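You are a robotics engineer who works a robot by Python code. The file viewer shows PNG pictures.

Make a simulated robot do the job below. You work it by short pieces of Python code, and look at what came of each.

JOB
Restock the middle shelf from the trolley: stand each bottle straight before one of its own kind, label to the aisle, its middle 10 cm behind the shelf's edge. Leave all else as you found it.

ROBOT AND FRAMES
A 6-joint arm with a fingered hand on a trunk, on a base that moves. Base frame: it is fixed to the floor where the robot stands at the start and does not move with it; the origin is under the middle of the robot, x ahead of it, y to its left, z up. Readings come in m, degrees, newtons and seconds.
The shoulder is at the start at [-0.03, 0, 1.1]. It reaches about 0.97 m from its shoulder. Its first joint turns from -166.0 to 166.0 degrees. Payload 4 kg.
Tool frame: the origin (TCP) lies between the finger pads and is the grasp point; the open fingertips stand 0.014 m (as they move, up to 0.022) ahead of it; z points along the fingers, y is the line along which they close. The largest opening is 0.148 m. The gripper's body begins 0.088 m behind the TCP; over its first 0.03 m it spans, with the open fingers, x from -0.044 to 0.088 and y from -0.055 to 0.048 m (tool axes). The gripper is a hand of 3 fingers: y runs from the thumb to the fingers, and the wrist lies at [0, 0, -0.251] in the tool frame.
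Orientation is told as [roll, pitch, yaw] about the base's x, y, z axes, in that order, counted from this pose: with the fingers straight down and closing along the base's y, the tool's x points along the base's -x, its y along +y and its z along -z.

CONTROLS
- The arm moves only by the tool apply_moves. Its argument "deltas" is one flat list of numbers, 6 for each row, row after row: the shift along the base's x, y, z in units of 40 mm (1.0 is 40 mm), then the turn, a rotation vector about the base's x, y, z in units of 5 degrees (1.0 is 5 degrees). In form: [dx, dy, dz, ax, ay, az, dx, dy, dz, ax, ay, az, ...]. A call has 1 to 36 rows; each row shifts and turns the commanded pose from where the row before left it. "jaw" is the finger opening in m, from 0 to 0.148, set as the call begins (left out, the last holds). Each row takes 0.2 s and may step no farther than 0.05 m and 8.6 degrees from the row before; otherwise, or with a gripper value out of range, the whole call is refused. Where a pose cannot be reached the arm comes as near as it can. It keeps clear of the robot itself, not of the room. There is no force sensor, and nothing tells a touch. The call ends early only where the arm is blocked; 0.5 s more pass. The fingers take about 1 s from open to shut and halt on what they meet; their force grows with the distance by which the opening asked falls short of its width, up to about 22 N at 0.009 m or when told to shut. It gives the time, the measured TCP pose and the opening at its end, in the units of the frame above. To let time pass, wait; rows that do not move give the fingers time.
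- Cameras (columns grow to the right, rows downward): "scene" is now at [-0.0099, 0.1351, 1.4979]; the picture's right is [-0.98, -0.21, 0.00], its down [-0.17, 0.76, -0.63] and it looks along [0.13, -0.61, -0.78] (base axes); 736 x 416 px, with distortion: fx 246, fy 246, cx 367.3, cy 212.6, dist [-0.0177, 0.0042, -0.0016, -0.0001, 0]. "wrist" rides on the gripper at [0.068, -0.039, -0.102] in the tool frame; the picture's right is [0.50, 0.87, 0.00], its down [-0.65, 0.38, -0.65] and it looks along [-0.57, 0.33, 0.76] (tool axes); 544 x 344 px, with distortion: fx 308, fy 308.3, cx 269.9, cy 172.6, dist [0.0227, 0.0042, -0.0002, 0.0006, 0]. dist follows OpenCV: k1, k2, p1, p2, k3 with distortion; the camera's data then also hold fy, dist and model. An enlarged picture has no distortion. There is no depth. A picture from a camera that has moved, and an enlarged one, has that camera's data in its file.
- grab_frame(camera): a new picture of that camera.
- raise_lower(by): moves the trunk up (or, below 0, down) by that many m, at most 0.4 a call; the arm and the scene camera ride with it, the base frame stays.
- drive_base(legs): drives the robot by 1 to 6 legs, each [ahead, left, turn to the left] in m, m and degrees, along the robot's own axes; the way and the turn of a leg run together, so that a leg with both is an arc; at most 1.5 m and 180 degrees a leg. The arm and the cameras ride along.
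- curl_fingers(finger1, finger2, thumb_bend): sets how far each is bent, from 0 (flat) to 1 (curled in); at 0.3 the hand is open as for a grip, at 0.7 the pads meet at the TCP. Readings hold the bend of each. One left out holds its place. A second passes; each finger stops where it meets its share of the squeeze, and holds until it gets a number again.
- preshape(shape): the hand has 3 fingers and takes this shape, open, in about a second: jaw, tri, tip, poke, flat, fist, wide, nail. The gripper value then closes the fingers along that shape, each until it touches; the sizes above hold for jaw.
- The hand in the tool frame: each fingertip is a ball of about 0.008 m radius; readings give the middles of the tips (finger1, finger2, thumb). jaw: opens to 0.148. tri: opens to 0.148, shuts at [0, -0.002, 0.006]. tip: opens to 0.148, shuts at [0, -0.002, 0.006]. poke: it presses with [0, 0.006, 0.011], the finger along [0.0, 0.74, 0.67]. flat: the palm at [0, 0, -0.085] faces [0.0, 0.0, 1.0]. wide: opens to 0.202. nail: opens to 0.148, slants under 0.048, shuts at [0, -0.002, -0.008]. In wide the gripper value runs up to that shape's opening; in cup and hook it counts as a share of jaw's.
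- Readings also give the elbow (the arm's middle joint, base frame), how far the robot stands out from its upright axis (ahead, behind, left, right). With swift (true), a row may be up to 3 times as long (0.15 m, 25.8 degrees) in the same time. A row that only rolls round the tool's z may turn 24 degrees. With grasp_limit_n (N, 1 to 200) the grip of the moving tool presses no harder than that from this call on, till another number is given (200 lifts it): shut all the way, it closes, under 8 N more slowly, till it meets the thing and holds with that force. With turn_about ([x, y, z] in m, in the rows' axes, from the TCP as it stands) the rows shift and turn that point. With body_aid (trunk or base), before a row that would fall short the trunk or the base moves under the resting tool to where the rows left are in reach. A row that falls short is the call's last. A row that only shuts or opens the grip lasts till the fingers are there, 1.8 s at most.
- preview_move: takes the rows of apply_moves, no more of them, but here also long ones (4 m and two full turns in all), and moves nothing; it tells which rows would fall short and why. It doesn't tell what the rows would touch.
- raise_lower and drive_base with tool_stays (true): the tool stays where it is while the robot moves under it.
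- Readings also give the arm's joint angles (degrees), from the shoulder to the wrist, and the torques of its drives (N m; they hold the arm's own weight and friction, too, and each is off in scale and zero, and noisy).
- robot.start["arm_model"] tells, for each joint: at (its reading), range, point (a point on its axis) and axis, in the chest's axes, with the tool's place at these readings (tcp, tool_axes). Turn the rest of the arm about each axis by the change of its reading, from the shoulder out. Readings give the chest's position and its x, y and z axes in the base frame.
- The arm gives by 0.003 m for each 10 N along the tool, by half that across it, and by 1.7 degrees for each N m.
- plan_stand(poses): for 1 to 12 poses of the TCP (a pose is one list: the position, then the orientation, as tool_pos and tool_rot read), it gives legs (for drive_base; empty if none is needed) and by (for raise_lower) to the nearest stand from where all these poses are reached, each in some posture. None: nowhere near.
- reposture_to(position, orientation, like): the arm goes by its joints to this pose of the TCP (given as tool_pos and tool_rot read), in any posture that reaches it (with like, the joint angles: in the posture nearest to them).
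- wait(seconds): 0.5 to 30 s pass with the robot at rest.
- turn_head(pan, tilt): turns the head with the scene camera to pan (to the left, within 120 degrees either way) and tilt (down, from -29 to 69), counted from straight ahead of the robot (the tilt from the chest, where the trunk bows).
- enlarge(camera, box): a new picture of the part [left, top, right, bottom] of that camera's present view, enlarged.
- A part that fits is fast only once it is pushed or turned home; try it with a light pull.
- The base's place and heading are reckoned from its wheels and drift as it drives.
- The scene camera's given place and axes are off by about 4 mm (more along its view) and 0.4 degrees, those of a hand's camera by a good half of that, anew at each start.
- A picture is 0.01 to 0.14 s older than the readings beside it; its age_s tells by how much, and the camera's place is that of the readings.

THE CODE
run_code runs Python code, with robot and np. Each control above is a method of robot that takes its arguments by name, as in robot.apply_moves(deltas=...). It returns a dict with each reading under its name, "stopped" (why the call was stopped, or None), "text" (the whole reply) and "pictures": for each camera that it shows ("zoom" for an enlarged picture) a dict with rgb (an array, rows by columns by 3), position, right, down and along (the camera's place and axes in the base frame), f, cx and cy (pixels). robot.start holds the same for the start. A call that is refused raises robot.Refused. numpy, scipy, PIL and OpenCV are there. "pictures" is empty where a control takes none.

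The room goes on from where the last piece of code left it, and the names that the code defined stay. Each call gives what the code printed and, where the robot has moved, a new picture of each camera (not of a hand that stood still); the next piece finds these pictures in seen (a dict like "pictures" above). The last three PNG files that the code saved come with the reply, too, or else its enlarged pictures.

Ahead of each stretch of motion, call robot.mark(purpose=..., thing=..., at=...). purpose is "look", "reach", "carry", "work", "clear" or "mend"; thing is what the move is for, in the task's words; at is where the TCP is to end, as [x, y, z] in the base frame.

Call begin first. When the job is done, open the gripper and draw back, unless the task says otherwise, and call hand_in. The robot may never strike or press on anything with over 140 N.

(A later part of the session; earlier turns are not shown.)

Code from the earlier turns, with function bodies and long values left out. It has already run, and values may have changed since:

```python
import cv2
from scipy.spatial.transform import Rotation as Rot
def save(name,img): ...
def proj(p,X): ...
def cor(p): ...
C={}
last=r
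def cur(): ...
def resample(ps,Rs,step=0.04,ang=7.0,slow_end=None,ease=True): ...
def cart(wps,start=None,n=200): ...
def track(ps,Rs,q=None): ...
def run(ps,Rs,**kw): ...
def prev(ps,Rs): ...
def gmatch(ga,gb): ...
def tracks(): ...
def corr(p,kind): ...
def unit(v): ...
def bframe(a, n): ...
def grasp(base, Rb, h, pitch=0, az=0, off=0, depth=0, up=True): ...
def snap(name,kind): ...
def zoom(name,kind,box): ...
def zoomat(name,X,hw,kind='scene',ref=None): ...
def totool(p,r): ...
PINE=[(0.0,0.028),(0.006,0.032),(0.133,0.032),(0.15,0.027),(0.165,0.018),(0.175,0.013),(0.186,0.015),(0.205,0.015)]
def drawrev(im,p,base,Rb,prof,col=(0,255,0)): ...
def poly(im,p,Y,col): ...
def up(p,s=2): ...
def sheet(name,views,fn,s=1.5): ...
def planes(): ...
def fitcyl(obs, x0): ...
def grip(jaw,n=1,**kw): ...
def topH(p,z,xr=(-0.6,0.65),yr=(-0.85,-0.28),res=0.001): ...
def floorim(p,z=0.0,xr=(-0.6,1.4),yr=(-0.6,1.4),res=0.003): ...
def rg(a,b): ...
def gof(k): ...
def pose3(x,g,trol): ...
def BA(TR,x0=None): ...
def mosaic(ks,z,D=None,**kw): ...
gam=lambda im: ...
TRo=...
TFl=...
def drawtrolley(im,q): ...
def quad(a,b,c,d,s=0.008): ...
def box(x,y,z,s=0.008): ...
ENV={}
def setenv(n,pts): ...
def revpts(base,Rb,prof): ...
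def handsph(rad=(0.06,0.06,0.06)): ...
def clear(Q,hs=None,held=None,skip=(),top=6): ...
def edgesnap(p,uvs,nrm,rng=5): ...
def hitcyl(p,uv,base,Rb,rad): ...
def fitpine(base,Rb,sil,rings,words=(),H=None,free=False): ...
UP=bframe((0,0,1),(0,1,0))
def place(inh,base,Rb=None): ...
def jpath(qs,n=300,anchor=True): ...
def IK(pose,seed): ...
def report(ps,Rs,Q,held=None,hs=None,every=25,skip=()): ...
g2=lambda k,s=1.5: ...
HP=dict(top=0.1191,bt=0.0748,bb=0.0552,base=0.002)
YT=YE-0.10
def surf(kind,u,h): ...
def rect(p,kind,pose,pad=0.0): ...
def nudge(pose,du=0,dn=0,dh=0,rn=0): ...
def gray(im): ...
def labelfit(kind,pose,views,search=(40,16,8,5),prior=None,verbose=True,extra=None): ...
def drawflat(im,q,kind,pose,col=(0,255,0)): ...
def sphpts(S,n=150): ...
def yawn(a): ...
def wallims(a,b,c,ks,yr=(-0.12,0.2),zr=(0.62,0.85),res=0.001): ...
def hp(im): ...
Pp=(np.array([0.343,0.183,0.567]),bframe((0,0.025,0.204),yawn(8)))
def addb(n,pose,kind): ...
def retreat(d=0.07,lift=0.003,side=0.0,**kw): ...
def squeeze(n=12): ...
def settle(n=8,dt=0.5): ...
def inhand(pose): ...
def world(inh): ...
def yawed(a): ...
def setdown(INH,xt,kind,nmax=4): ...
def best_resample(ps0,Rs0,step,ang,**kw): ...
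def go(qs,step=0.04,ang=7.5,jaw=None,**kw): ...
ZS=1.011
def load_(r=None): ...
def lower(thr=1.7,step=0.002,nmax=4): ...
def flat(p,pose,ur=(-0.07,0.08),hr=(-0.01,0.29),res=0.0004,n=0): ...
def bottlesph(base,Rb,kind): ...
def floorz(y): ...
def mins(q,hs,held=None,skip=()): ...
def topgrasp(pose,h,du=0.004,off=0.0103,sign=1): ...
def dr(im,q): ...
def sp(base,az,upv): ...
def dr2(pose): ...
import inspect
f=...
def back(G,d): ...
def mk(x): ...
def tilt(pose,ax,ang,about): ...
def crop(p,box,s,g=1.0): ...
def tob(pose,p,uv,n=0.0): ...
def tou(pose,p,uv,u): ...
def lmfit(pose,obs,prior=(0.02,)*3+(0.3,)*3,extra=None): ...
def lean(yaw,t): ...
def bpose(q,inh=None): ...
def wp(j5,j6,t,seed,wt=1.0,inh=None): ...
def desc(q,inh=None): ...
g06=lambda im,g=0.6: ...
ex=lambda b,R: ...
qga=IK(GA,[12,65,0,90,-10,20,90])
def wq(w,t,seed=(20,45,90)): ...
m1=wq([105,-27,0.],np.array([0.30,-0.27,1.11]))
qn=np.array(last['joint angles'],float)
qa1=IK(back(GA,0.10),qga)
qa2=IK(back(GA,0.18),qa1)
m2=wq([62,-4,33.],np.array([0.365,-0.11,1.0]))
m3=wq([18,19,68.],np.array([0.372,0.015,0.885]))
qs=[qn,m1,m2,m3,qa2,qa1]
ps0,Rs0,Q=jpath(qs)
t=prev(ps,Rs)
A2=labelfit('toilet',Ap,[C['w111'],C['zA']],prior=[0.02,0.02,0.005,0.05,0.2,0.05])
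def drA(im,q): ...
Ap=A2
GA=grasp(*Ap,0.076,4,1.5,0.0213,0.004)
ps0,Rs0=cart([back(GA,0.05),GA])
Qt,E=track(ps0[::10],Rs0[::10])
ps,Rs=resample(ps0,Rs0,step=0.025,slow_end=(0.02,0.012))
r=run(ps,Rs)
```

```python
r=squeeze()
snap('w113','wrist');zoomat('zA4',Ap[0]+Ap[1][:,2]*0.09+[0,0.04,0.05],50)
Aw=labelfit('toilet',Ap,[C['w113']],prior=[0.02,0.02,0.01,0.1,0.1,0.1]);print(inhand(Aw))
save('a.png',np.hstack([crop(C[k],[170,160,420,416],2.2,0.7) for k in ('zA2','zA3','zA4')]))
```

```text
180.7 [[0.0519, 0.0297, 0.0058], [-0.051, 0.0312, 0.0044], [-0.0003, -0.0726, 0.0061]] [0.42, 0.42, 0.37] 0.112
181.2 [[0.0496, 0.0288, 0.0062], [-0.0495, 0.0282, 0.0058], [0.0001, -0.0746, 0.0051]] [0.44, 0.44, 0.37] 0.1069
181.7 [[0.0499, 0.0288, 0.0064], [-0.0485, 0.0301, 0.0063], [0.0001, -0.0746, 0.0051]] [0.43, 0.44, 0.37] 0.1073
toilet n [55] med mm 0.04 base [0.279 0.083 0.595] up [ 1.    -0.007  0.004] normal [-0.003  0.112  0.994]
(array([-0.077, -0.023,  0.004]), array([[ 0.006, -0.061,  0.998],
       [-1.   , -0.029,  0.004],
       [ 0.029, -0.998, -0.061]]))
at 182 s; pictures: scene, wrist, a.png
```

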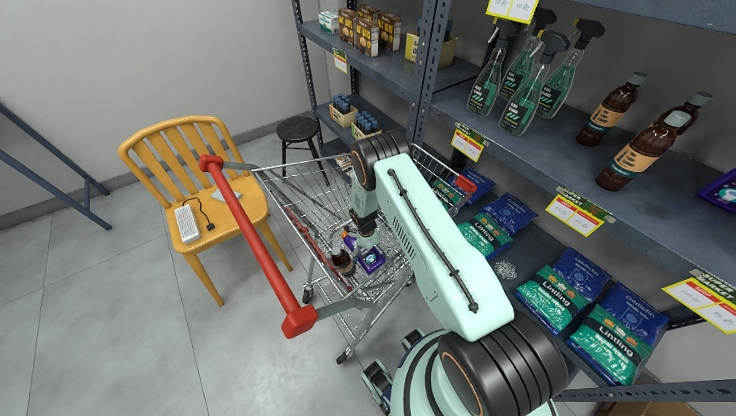

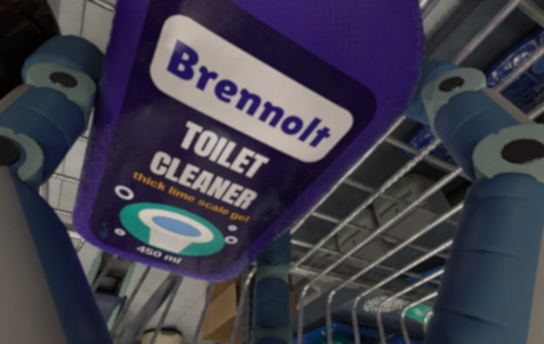

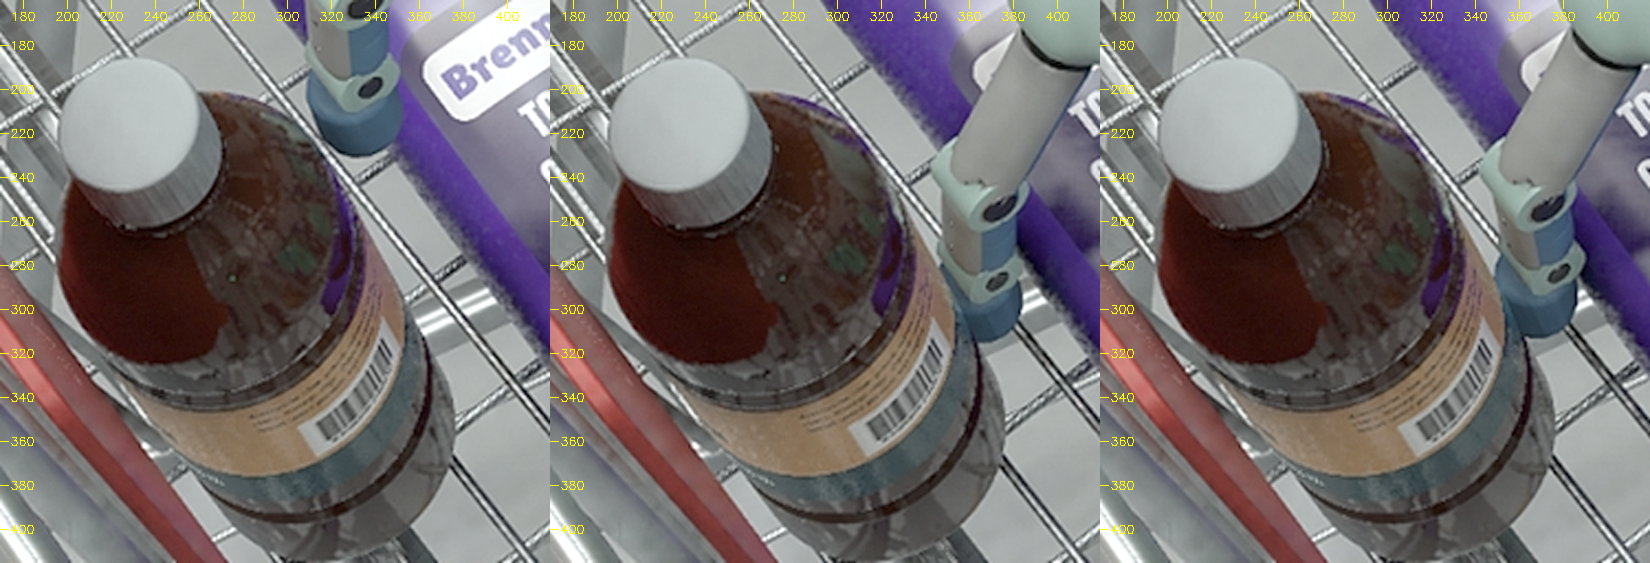

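```python
INH=inhand(Aw)
p0,R0c=cur()
robot.mark(purpose="carry",thing="toilet cleaner bottle",at=[float(v) for v in place(INH,(-0.232,YT,ZS))[0]])
ps,Rs=resample(*cart([(p0+[0.004,-0.008,0.06],R0c)]),step=0.016)
r=run(ps,Rs);print(r['clock'],r['fingertips'],r['bend'],r['finger_gap'],r['joint torques'])
snap('w114','wrist')
Aw=labelfit('toilet',world(INH),[C['w114']],prior=[0.02,0.02,0.01,0.1,0.1,0.1]);INH=inhand(Aw);print(INH)
del ENV['A']
held=bottlesph(*INH,'toilet');hsH=handsph((0.057,0.057,0.074))
qn=np.array(last['joint angles'],float)
qpl=IK(place(INH,(-0.232,YT,ZS)),[105,20,0,125,-20,-50,100]);print('place',qpl.round(0),f(mins(qpl,hsH,held)))
for b,yw in [((-0.06,-0.335,ZS+0.045),4),((-0.15,-0.335,ZS+0.035),0),((-0.21,-0.345,ZS+0.026),0),((-0.232,-0.39,ZS+0.015),0)]:
    q=IK(place(INH,b,yawed(yw)),[85,15,0,140,0,-60,95]);print(q.round(0),f(mins(q,hsH,held)))
```

```text
err [-0.5  1.2 -0.7] [-0.398  0.104 -0.077]
183.2 [[0.0341, 0.0275, 0.0058], [-0.0335, 0.0287, 0.0058], [-0.0005, -0.0697, 0.005]] [0.51, 0.51, 0.41] 0.0861 [1.79, -23.52, -0.96, -3.36, -0.17, 0.05, 0.01]
toilet n [55] med mm 0.05 base [0.284 0.074 0.656] up [ 1.    -0.002 -0.017] normal [0.017 0.056 0.998]
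(array([-0.075, -0.02 ,  0.003]), array([[-0.006, -0.043,  0.999],
       [-0.999,  0.034, -0.005],
       [-0.034, -0.998, -0.043]]))
place [108.  35.   0. 123. -18. -67. 106.] bottle-board -4, fing-board 8, hand-board 33, fing-toi2 58
IK short 0.009533480579308745 [ 86.  12.   0. 147.   1. -68.  99.]
[ 86.  12.   0. 147.   1. -68.  99.] bottle-board 49, bottle-pine1 62, fing-board 65, bottle-upper 67
IK short 0.008567755034053985 [101.  17.   0. 147. -10. -72. 102.]
[101.  17.   0. 147. -10. -72. 102.] bottle-board 39, fing-board 55, bottle-upper 77, fing-pine1 86
[112.  22.   0. 143. -21. -74. 104.] bottle-board 23, bottle-upper 39, fing-board 39, fing-pine1 121
[112.  28.   0. 135. -22. -71. 105.] bottle-board 11, fing-board 24, bottle-upper 51, fing-toi2 80
at 183 s; pictures: scene, wrist
```

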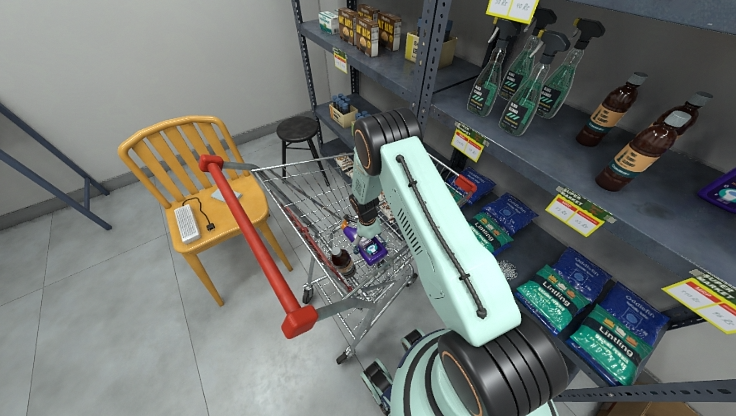

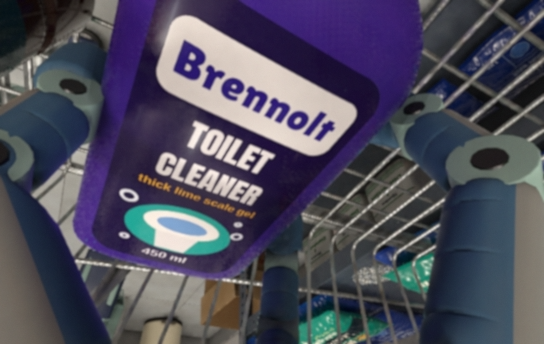

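```python
r=settle(3)
snap('w114','wrist')
Aw=labelfit('toilet',world(INH),[C['w114']],prior=[0.02,0.02,0.01,0.1,0.1,0.1]);INH=inhand(Aw);print(INH)
held=bottlesph(*INH,'toilet');hsH=handsph((0.045,0.045,0.07))
qn=np.array(last['joint angles'],float);p0,R0c=cur()
q1=IK((p0+[0.012,-0.02,0.16],R0c),qn)
q4=IK(place(INH,(-0.06,-0.35,ZS+0.04),yawed(2)),[85,15,0,140,0,-60,95])
q5=IK(place(INH,(-0.17,-0.355,ZS+0.032)),q4)
q6=IK(place(INH,(-0.226,-0.385,ZS+0.022)),q5)
qs=[qn,q1,[28,18,0,112,-2,10,92],[47,9,0,130,4,-40,92],[67,8,0,141,3,-56,95],q4,q5,q6]
ps0,Rs0,Q=jpath(qs);clear(Q[::3],hsH,held,top=10)
for q in list(Q[::20])+[Q[-1]]: print(desc(q))
```

```text
183.7 [[0.0334, 0.0257, 0.0062], [-0.0347, 0.0272, 0.006], [0.0004, -0.0711, 0.004]] [0.51, 0.51, 0.41] 0.0861
toilet n [55] med mm 0.05 base [0.284 0.074 0.655] up [ 1.    -0.002 -0.018] normal [0.018 0.052 0.998]
(array([-0.075, -0.021,  0.003]), array([[-0.004, -0.042,  0.999],
       [-0.999,  0.035, -0.003],
       [-0.035, -0.999, -0.042]]))
clear: bottle-board 20@99, fing-pineS 32@0, fing-board 38@99, bottle-upper 42@99, bottle-pineS 47@0, bottle-pine1 51@90, bottle-far 52@17, bottle-near 56@0, fing-pine1 56@91, bottle-floor 56@0
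[ 12.  57.   0.  96. -11.  21.  89.] base [0.283 0.072 0.655] tilt 91 az 70
[ 14.  41.   0. 100.  -7.  34.  82.] base [0.294 0.058 0.79 ] tilt 92 az 53
[ 16.  32.   0. 103.  -5.  34.  82.] base [0.306 0.043 0.849] tilt 86 az 133
[ 20.  26.   0. 106.  -4.  27.  86.] base [0.328 0.015 0.885] tilt 75 az 151
[ 25.  21.   0. 109.  -3.  17.  91.] base [ 0.351 -0.023  0.915] tilt 63 az 151
[ 29.  17.   0. 113.  -2.   8.  92.] base [ 0.359 -0.065  0.94 ] tilt 53 az 149
[ 33.  14.   0. 117.   0.  -5.  92.] base [ 0.364 -0.112  0.969] tilt 41 az 145
[ 38.  11.   0. 122.   2. -20.  92.] base [ 0.357 -0.162  1.006] tilt 28 az 141
[ 43.  10.   0. 127.   4. -34.  92.] base [ 0.329 -0.211  1.04 ] tilt 17 az 135
[ 50.   9.   0. 132.   4. -43.  92.] base [ 0.277 -0.252  1.055] tilt 11 az 129
[ 58.   8.   0. 137.   3. -50.  93.] base [ 0.204 -0.286  1.059] tilt 8 az 121
[ 66.   8.   0. 141.   3. -55.  95.] base [ 0.127 -0.313  1.065] tilt 5 az 113
[ 73.   9.   0. 143.   4. -61.  96.] base [ 0.06  -0.33   1.067] tilt 2 az 106
[ 80.  13.   0. 145.   5. -66.  97.] base [-0.015 -0.343  1.054] tilt 1 az 97
[ 95.  17.   0. 145.  -3. -70. 100.] base [-0.124 -0.357  1.053] tilt 1 az 90
[112.  27.   0. 136. -21. -71. 105.] base [-0.226 -0.385  1.033] tilt nan az 90
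at 184 s; pictures: scene, wrist
```

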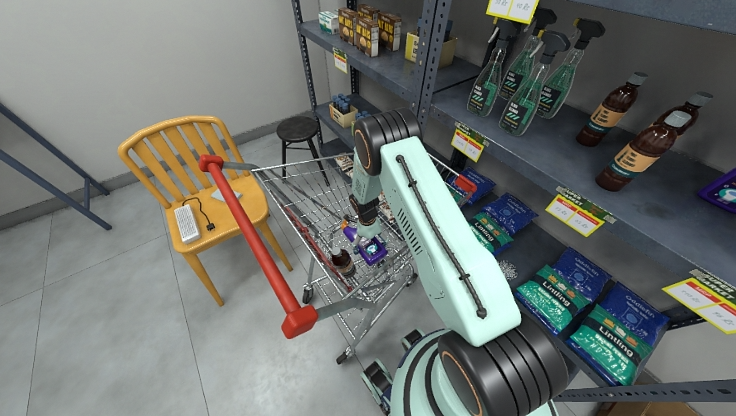

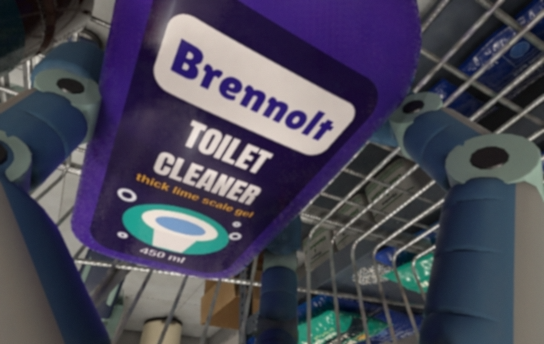

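```python
r=go(qs,step=0.043,ang=7.5,slow_end=(0.02,0.02))
print(r['bend'],load_())
snap('w115','wrist')
Aw=labelfit('toilet',world(INH),[C['w115']],prior=[0.02,0.02,0.01,0.1,0.1,0.1]);INH2=inhand(Aw);print(INH2,np.degrees(Rot.from_matrix(INH2[1]@INH[1].T).as_rotvec()))
```

```text
33 in reach
err [ 0.582 -1.531 -0.89 ] [0.18  0.003 0.09 ]
191.0 [111.8, 26.7, 0.0, 135.5, -21.4, -70.4, 105.4] planned [112.  27.   0. 136. -21. -71. 105.] [3.21, -16.86, -1.18, -5.51, 0.63, -2.2, 0.05] [[0.0334, 0.0257, 0.0062], [-0.0347, 0.0272, 0.006], [-0.0002, -0.0721, 0.0047]]
[0.51, 0.51, 0.41] (2.2989396884827182, array([ 0.247, -0.964]))
toilet n [55] med mm 0.05 base [-0.225 -0.387  1.032] up [-0.004  0.001  1.   ] normal [-0.013  1.    -0.001]
(array([-0.076, -0.022,  0.003]), array([[-0.   , -0.046,  0.999],
       [-0.999,  0.046,  0.002],
       [-0.046, -0.998, -0.046]])) [0.667 0.216 0.227]
at 191 s; pictures: scene, wrist
```

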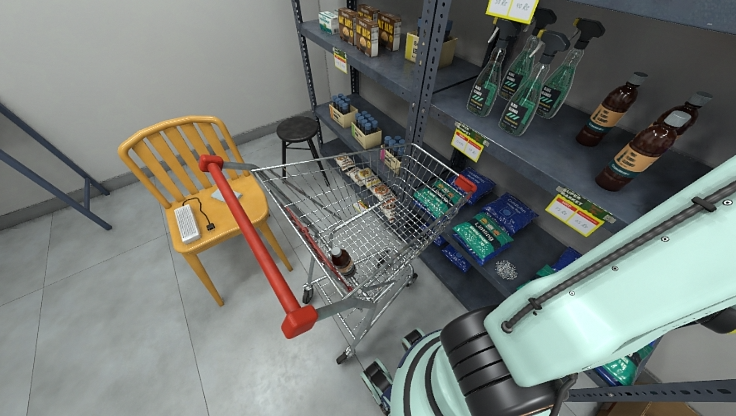

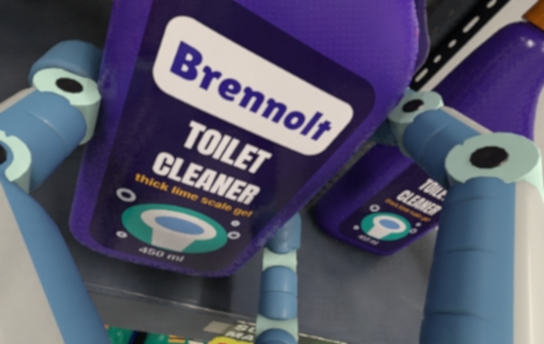

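```python
INH=INH2;held=bottlesph(*INH,'toilet')
wps=[place(INH,b) for b in [(-0.231,-0.43,ZS+0.013),(-0.232,YT+0.0005,ZS+0.003)]]
ps0,Rs0=cart(wps);Qt,E=track(ps0[::10],Rs0[::10]);clear(Qt,hsH,held)
ps,Rs=resample(ps0,Rs0,step=0.02,ang=4,slow_end=(0.008,0.01))
r=run(ps,Rs);print(r['clock'],load_())
r=lower(thr=1.6,step=0.002,nmax=5)
snap('w116','wrist')
Aw=labelfit('toilet',world(INH),[C['w116']],prior=[0.02,0.02,0.01,0.1,0.1,0.1]);print(world(INH))
p0,R0c=cur()
for j in (0.136,0.142):
    rr=j*0.55+0.001
    for t_ in [(rr*0.866,rr*0.5,0.006),(-rr*0.866,rr*0.5,0.006),(0,-rr,0.006)]: print(j,Aw[1].T@(p0+R0c@np.array(t_)-Aw[0]))
```

```text
clear: bottle-board 1@19, fing-board 13@19, hand-board 40@19, bottle-upper 45@0, fing-toi2 64@19, bottle-toi2 74@19
err [-0.383 -1.112 -0.571] [ 0.065 -0.043  0.251]
192.7 (2.3498029628350987, array([ 0.243, -0.963]))
193.0 [-0.2554, -0.4553, 1.0884] [3.81, -19.75, -0.84, -6.52, 0.6, -2.29, 0.09] 2.3839157561283932
193.6 [-0.2535, -0.4551, 1.0856] [4.1, -19.54, -0.84, -6.05, 0.43, -1.93, 0.11] 1.990160575939212
194.0 [-0.2536, -0.4552, 1.0853] [3.53, -16.71, -0.98, -4.81, 0.32, -1.23, -0.04] 1.2792831171855104
toilet n [55] med mm 0.05 base [-0.232 -0.456  1.013] up [-0.001 -0.002  1.   ] normal [-0.003  1.     0.002]
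(array([-0.231, -0.456,  1.009]), array([[ 1.   , -0.001, -0.003],
       [ 0.001,  1.   , -0.001],
       [ 0.003,  0.001,  1.   ]]))
0.136 [-0.06  -0.007  0.138]
0.136 [-0.059 -0.001  0.007]
0.136 [ 0.054 -0.009  0.072]
0.142 [-0.061 -0.007  0.141]
0.142 [-0.061 -0.     0.004]
0.142 [ 0.057 -0.009  0.072]
at 194 s; pictures: scene, wrist
```

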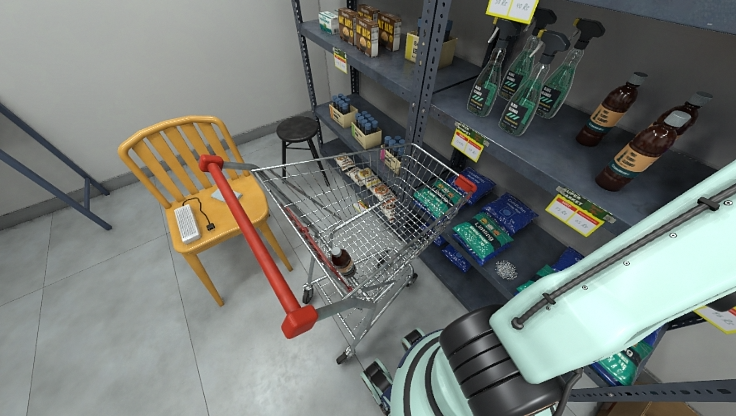

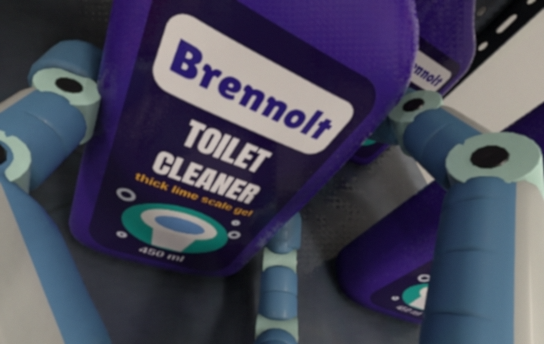

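```python
addb('toi1',(np.array([-0.232,YT,ZS]),UP),'toilet')
p0,R0c=cur();z=R0c[:,2];y=R0c[:,1]
robot.mark(purpose="clear",thing="toilet cleaner bottle",at=[float(v) for v in p0-z*0.085+[0,0,0.02]])
r=grip(0.130);print(r['clock'],r['fingertips'],r['bend'],load_())
snap('w117','wrist')
Aw=labelfit('toilet',Aw,[C['w117']],prior=[0.02,0.02,0.01,0.1,0.1,0.1])
p0,R0c=cur()
for t_ in r['fingertips']: print(Aw[1].T@(p0+R0c@np.array(t_)-Aw[0]))
```

```text
195.5 [[0.063, 0.0377, 0.006], [-0.0635, 0.0371, 0.0052], [-0.0003, -0.0741, 0.0062]] [0.35, 0.35, 0.34] (1.0812997041183139, array([ 0.24 , -0.964]))
toilet n [55] med mm 0.05 base [-0.232 -0.455  1.012] up [-0.    -0.001  1.   ] normal [-0.005  1.     0.001]
[-0.059 -0.007  0.136]
[-0.058 -0.     0.01 ]
[ 0.053 -0.01   0.073]
at 196 s; pictures: scene, wrist
```

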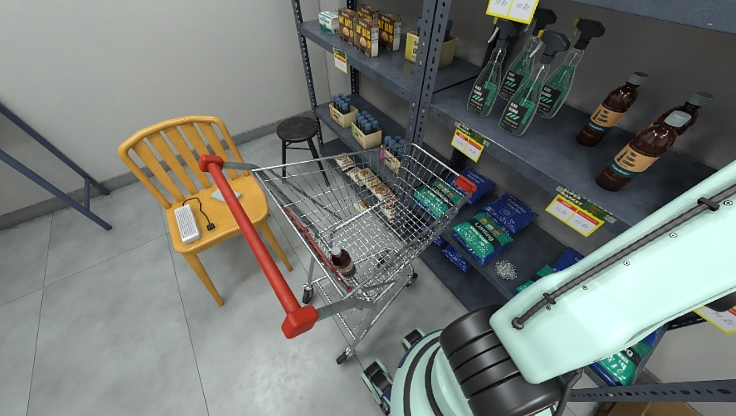

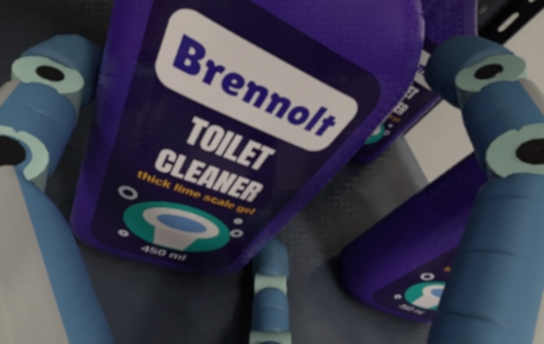

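```python
z=R0c[:,2];y=R0c[:,1]
ps,Rs=resample(*cart([(p0-z*0.008-y*0.003+[0,0,0.004],R0c),(p0-z*0.04-y*0.003+[0,0,0.01],R0c),(p0-z*0.08-y*0.003+[0,0,0.022],R0c)]),step=0.018)
r=run(ps,Rs);print(r['clock'],r['joint angles'])
snap('w118','wrist')
Aw=labelfit('toilet',Aw,[C['w118']],prior=[0.02,0.02,0.01,0.1,0.1,0.1])
zoomat('zP',np.array([0.342,0.19,0.67]),26)
save('a.png',cv2.resize(g06(C['zP']['rgb'],0.75),None,fx=2,fy=2,interpolation=cv2.INTER_CUBIC))
zoomat('zP2',np.array([0.38,0.12,0.70]),75)
save('b.png',cv2.resize(C['zP2']['rgb'],None,fx=2,fy=2,interpolation=cv2.INTER_CUBIC))
print(TRo,TFl)
```

```text
err [-0.579  0.989 -1.631] [-0.  0.  0.]
197.1 [112.3, 25.6, 0.0, 137.5, -21.2, -71.1, 105.0]
toilet n [55] med mm 0.09 base [-0.232 -0.454  1.01 ] up [-0.002  0.002  1.   ] normal [-0.005  1.    -0.002]
{'fr': array([0.628, 0.32 , 0.975]), 'ff': array([ 0.585, -0.335,  0.825]), 'nf': array([ 0.235, -0.32 ,  0.83 ]), 'nr': array([0.13, 0.3 , 0.99])} {'fr': array([0.578, 0.215, 0.555]), 'ff': array([ 0.563, -0.215,  0.593]), 'nf': array([ 0.25 , -0.21 ,  0.595]), 'nr': array([0.235, 0.215, 0.555])}
at 197 s; pictures: scene, wrist, a.png, b.png
```

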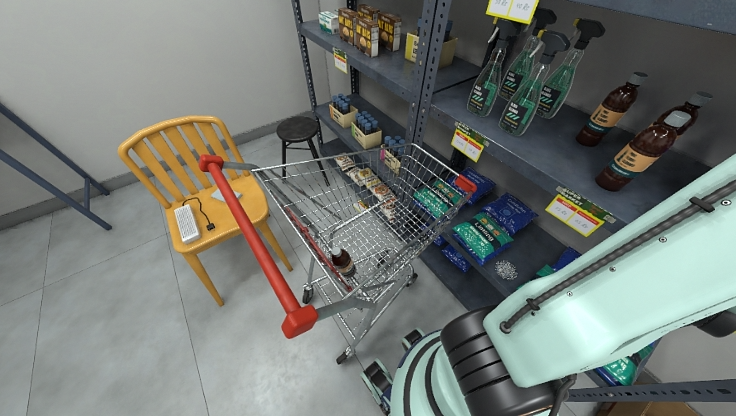

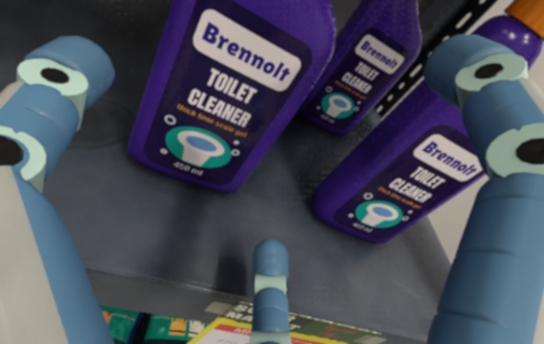

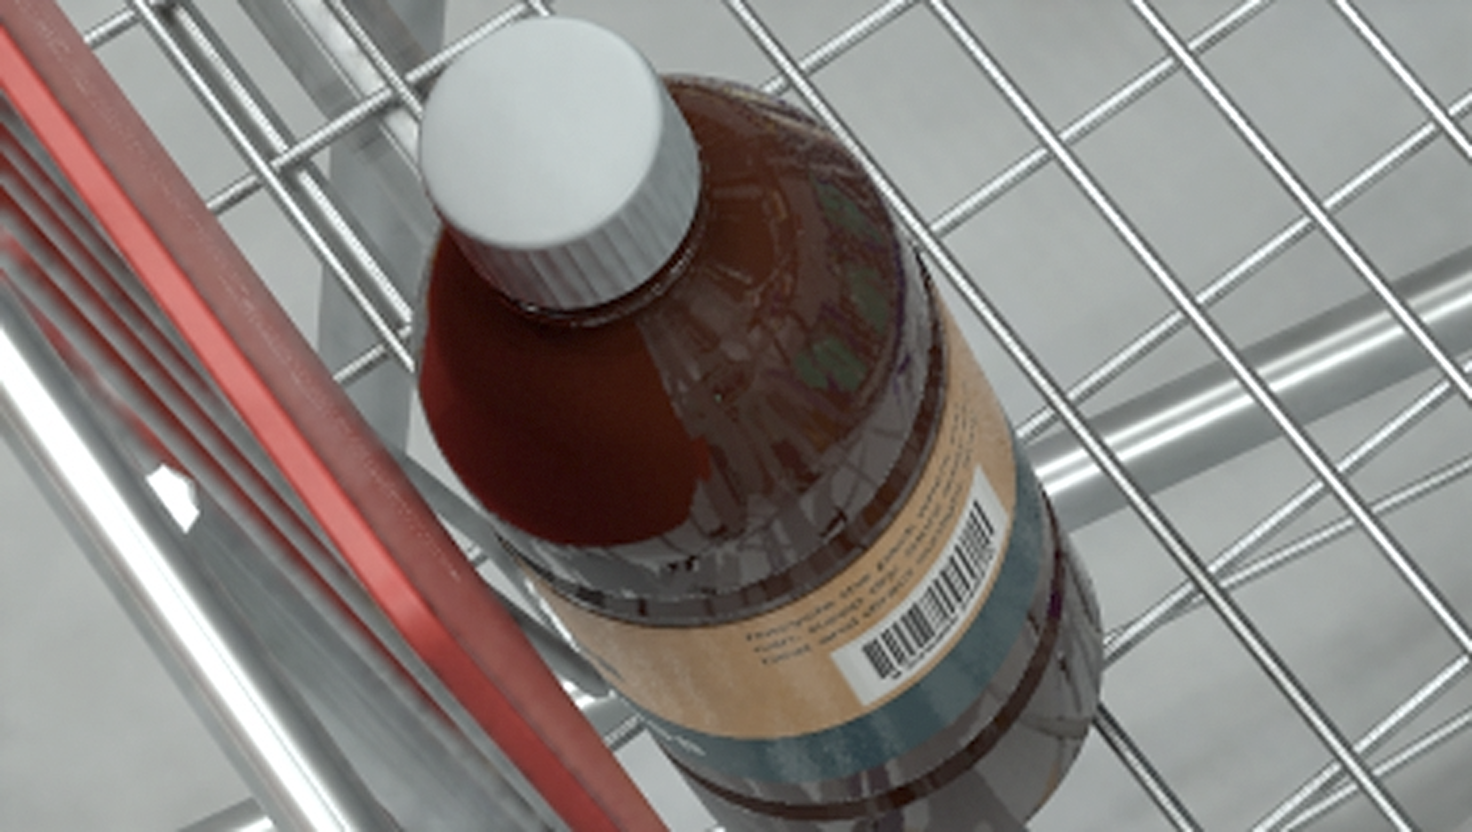

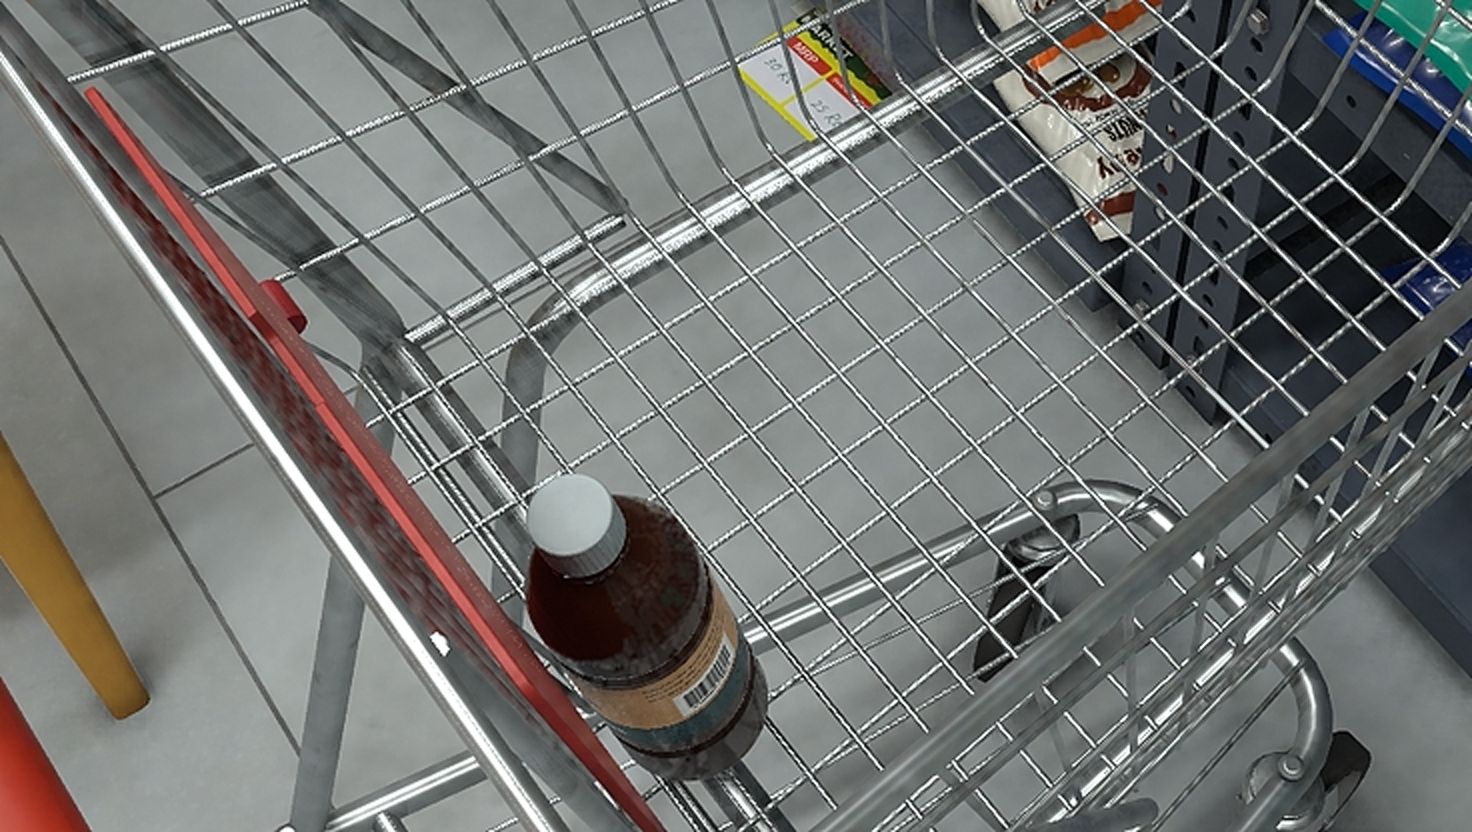

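```python
upP=unit(np.array([0.343,0.208,0.771])-np.array([0.341,0.178,0.567]))
P2=(np.array([0.341,0.178,0.567]),bframe(upP,np.array([1.,0.14,0])))
vis=[]
for k,p in C.items():
    try:
        c=P2[0]+upP*0.09;v=c-np.array(p['position'])
        if v@np.array(p['along'])<0.03: continue
        uv=proj(p,c)[0];H_,W_=p['rgb'].shape[:2]
        if -10<uv[0]<W_+10 and -10<uv[1]<H_+10:
            vis.append((k,round(np.linalg.norm(v),2),round(p['f']/np.linalg.norm(v)/1000,2),round(np.degrees(np.arctan2(-v[1],-v[0]))),round(np.degrees(np.arcsin(-v[2]/np.linalg.norm(v))))))
    except Exception as e: pass
print([v for v in vis if v[2]>0.5])
```

```text
[('z0a', np.float64(0.91), np.float64(0.59), -177, 67), ('z2', np.float64(0.91), np.float64(1.27), -177, 67), ('z3', np.float64(0.88), np.float64(1.05), 173, 70), ('z6', np.float64(0.88), np.float64(0.72), 173, 70), ('z7', np.float64(0.88), np.float64(2.1), 173, 70), ('z10', np.float64(0.88), np.float64(1.65), 173, 70), ('z13', np.float64(0.91), np.float64(0.62), 155, 64), ('z14', np.float64(0.91), np.float64(0.89), 155, 64), ('z17', np.float64(0.91), np.float64(0.93), 155, 64), ('z18', np.float64(0.94), np.float64(0.91), 157, 63), ('z20', np.float64(0.94), np.float64(1.81), 157, 63), ('s7z', np.float64(0.94), np.float64(1.2), 157, 63), ('s8z', np.float64(0.94), np.float64(1.73), 157, 63), ('s9z', np.float64(0.94), np.float64(1.73), 157, 63), ('s10z', np.float64(0.94), np.float64(1.37), 157, 63), ('s10y', np.float64(0.94), np.float64(2.14), 157, 63), ('s11z', np.float64(0.94), np.float64(1.92), 157, 63), ('s13y', np.float64(0.94), np.float64(2.14), 157, 63), ('s18t', np.float64(0.94), np.float64(1.55), 158, 63), ('s20a', np.float64(0.94), np.float64(2.29), 157, 63), ('s28a', np.float64(0.94), np.float64(2.01), 157, 63), ('s28s',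 np.float64(0.94), np.float64(2.0), 157, 63), ('w40', np.float64(0.4), np.float64(0.78), -9, 63), ('w40z', np.float64(0.4), np.float64(1.26), -9, 63), ('s40y', np.float64(0.94), np.float64(2.13), 157, 63), ('w41', np.float64(0.32), np.float64(0.97), -10, 55), ('w42', np.float64(0.32), np.float64(0.97), -10, 55), ('w43', np.float64(0.33), np.float64(0.93), -10, 57), ('zA', np.float64(0.94), np.float64(1.91), 157, 63), ('zA2', np.float64(0.94), np.float64(1.91), 157, 63), ('zA3', np.float64(0.94), np.float64(1.91), 157, 63), ('zA4', np.float64(0.94), np.float64(1.91), 157, 63), ('zP', np.float64(0.94), np.float64(3.62), 157, 63), ('zP2', np.float64(0.94), np.float64(1.28), 157, 63)]
at 197 s; pictures: none, as the robot has not moved
```

```python
def unwrap(p,pose,rad=0.0318,h=(0.02,0.14),res=0.0003):
    th=np.arange(-180,180,0.3);hs=np.arange(h[1],h[0],-res)
    TH,HH=np.meshgrid(np.radians(th),hs)
    # azimuth counted about the bottle's axis from its normal (y), to the left seen from above
    N=np.stack([-np.sin(TH),np.cos(TH),0*TH],-1)@pose[1].T
    Xs=pose[0]+N*rad+HH[...,None]*pose[1][:,2]
    uv=proj(p,Xs.reshape(-1,3)).reshape(*TH.shape,2).astype(np.float32)
    im=cv2.remap(p['rgb'],uv[...,0],uv[...,1],cv2.INTER_CUBIC)
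    im[((np.array(p['position'])-Xs)*N).sum(-1)<0]=0
    im=g06(im,0.7).copy()
    for a in range(-180,181,30):
        x=int((a+180)/0.3);cv2.line(im,(x,0),(x,12),(255,255,0),1);cv2.putText(im,str(a),(x+2,24),0,0.45,(255,255,0),1)
    return im
P2=(P2[0],bframe(upP,np.array([1.,0,0])))
save('a.png',np.vstack([unwrap(C[k],P2) for k in ('zP','w40z','w42')]))
def drP(pose):
    return lambda im,q: drawrev(im,q,pose[0],pose[1],PINE)
sheet('b.png',[C['zP2'],C['w40z'],C['w42'],C['w111']],drP(P2),s=1.5)
```

```text
at 197 s; pictures: a.png, b.png
```

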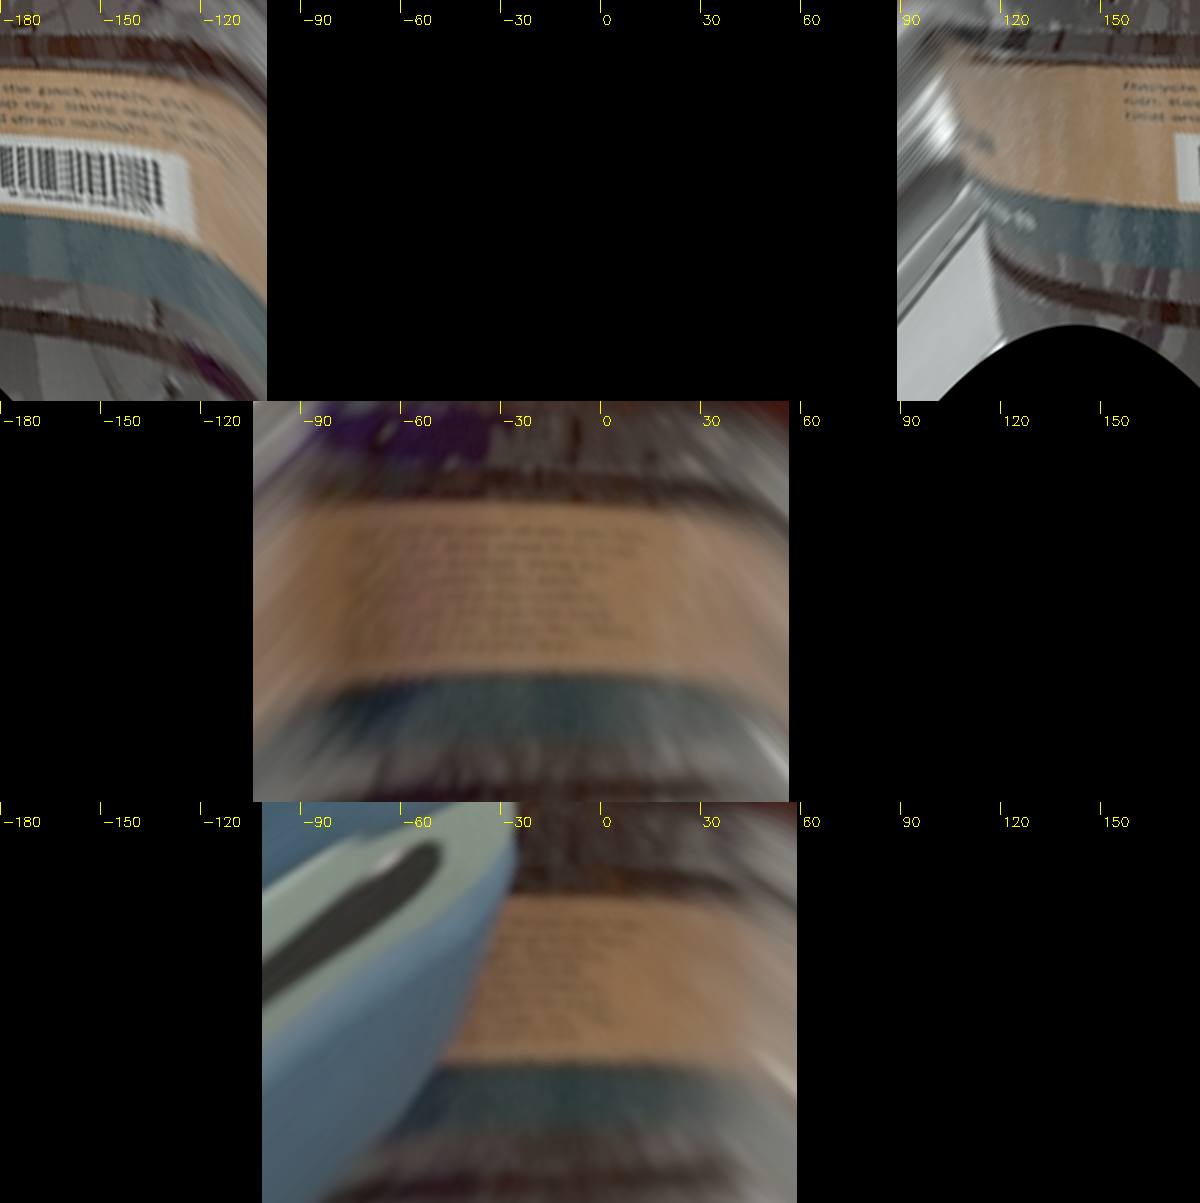

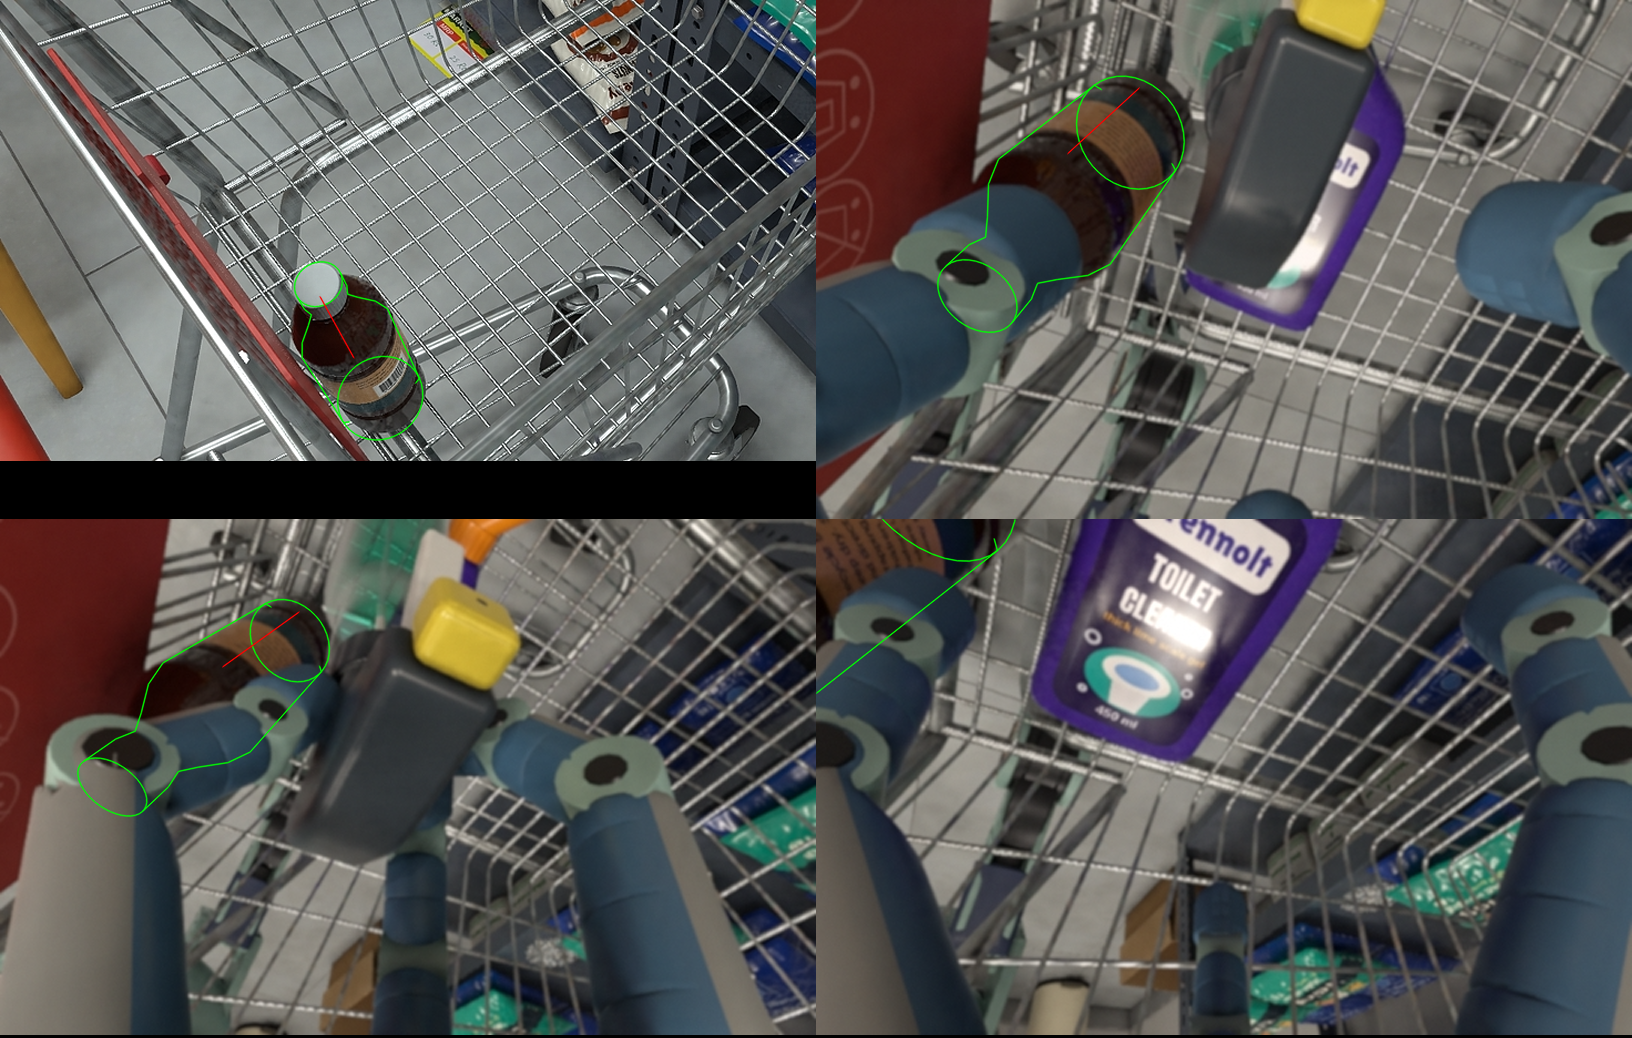

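```python
D=ENV['rear'].data
for z0 in (0.6,0.7,0.75,0.8,0.85,0.9,0.95):
    m=(abs(D[:,2]-z0)<0.008)&(abs(D[:,0]-0.34)<0.03);print(z0,np.unique(D[m,1].round(3)))
def drE(im,q):
    for n,col in (('rear',(0,255,255)),):
        D=ENV[n].data[::7];v=(D-np.array(q['position']))@np.array(q['along'])>0.05
        for u in proj(q,D[v]):
            if abs(u).max()<4000: cv2.circle(im,(int(u[0]),int(u[1])),1,col,-1)
zoomat('zR',np.array([0.36,0.24,0.82]),85)
save('a.png',cv2.resize(g06(C['zR']['rgb'],0.8),None,fx=2,fy=2,interpolation=cv2.INTER_CUBIC))
print([k for k in C if k.startswith('w')])
save('b.png',np.vstack([np.hstack([g06(cv2.resize(C[k]['rgb'],None,fx=1.5,fy=1.5),0.7) for k in ks]) for ks in (('w40','w41'),('w42','w43'))]))
```

```text
0.6 [0.223 0.224 0.225 0.226]
0.7 [0.245 0.246 0.247 0.248]
0.75 [0.255 0.256 0.257 0.258 0.259]
0.8 [0.266 0.267 0.268 0.269 0.27 ]
0.85 [0.277 0.278 0.279 0.28  0.281 0.282]
0.9 [0.288 0.289 0.29  0.291 0.292]
0.95 [0.298 0.299 0.3   0.301 0.302 0.303]
['w0', 'w2', 'w4', 'w6', 'w6z', 'w6a', 'w6b', 'w7', 'w7z', 'w7a', 'w7b', 'w8', 'w9', 'w10', 'w10z', 'w11', 'w12', 'w13', 'w13z', 'w14', 'w15', 'w16', 'w17', 'w18', 'w18a', 'w18b', 'w18c', 'w18d', 'w19', 'w20', 'w21', 'w22', 'w23', 'w23z', 'w24', 'w25', 'w26', 'w27', 'w28', 'w29', 'w30', 'w31', 'w31z', 'w32', 'w33', 'w34', 'w35', 'w36', 'w37', 'w38', 'w39', 'w39z', 'w40', 'w40z', 'w41', 'w42', 'w43', 'w44', 'w45', 'w46', 'w100', 'w101', 'w102', 'w103', 'w104', 'wz104', 'w105', 'wz105', 'w106', 'wz106', 'w107', 'w108', 'w109', 'w110', 'w111', 'w112', 'w113', 'w114', 'w115', 'w116', 'w117', 'w118']
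at 197 s; pictures: a.png, b.png
```

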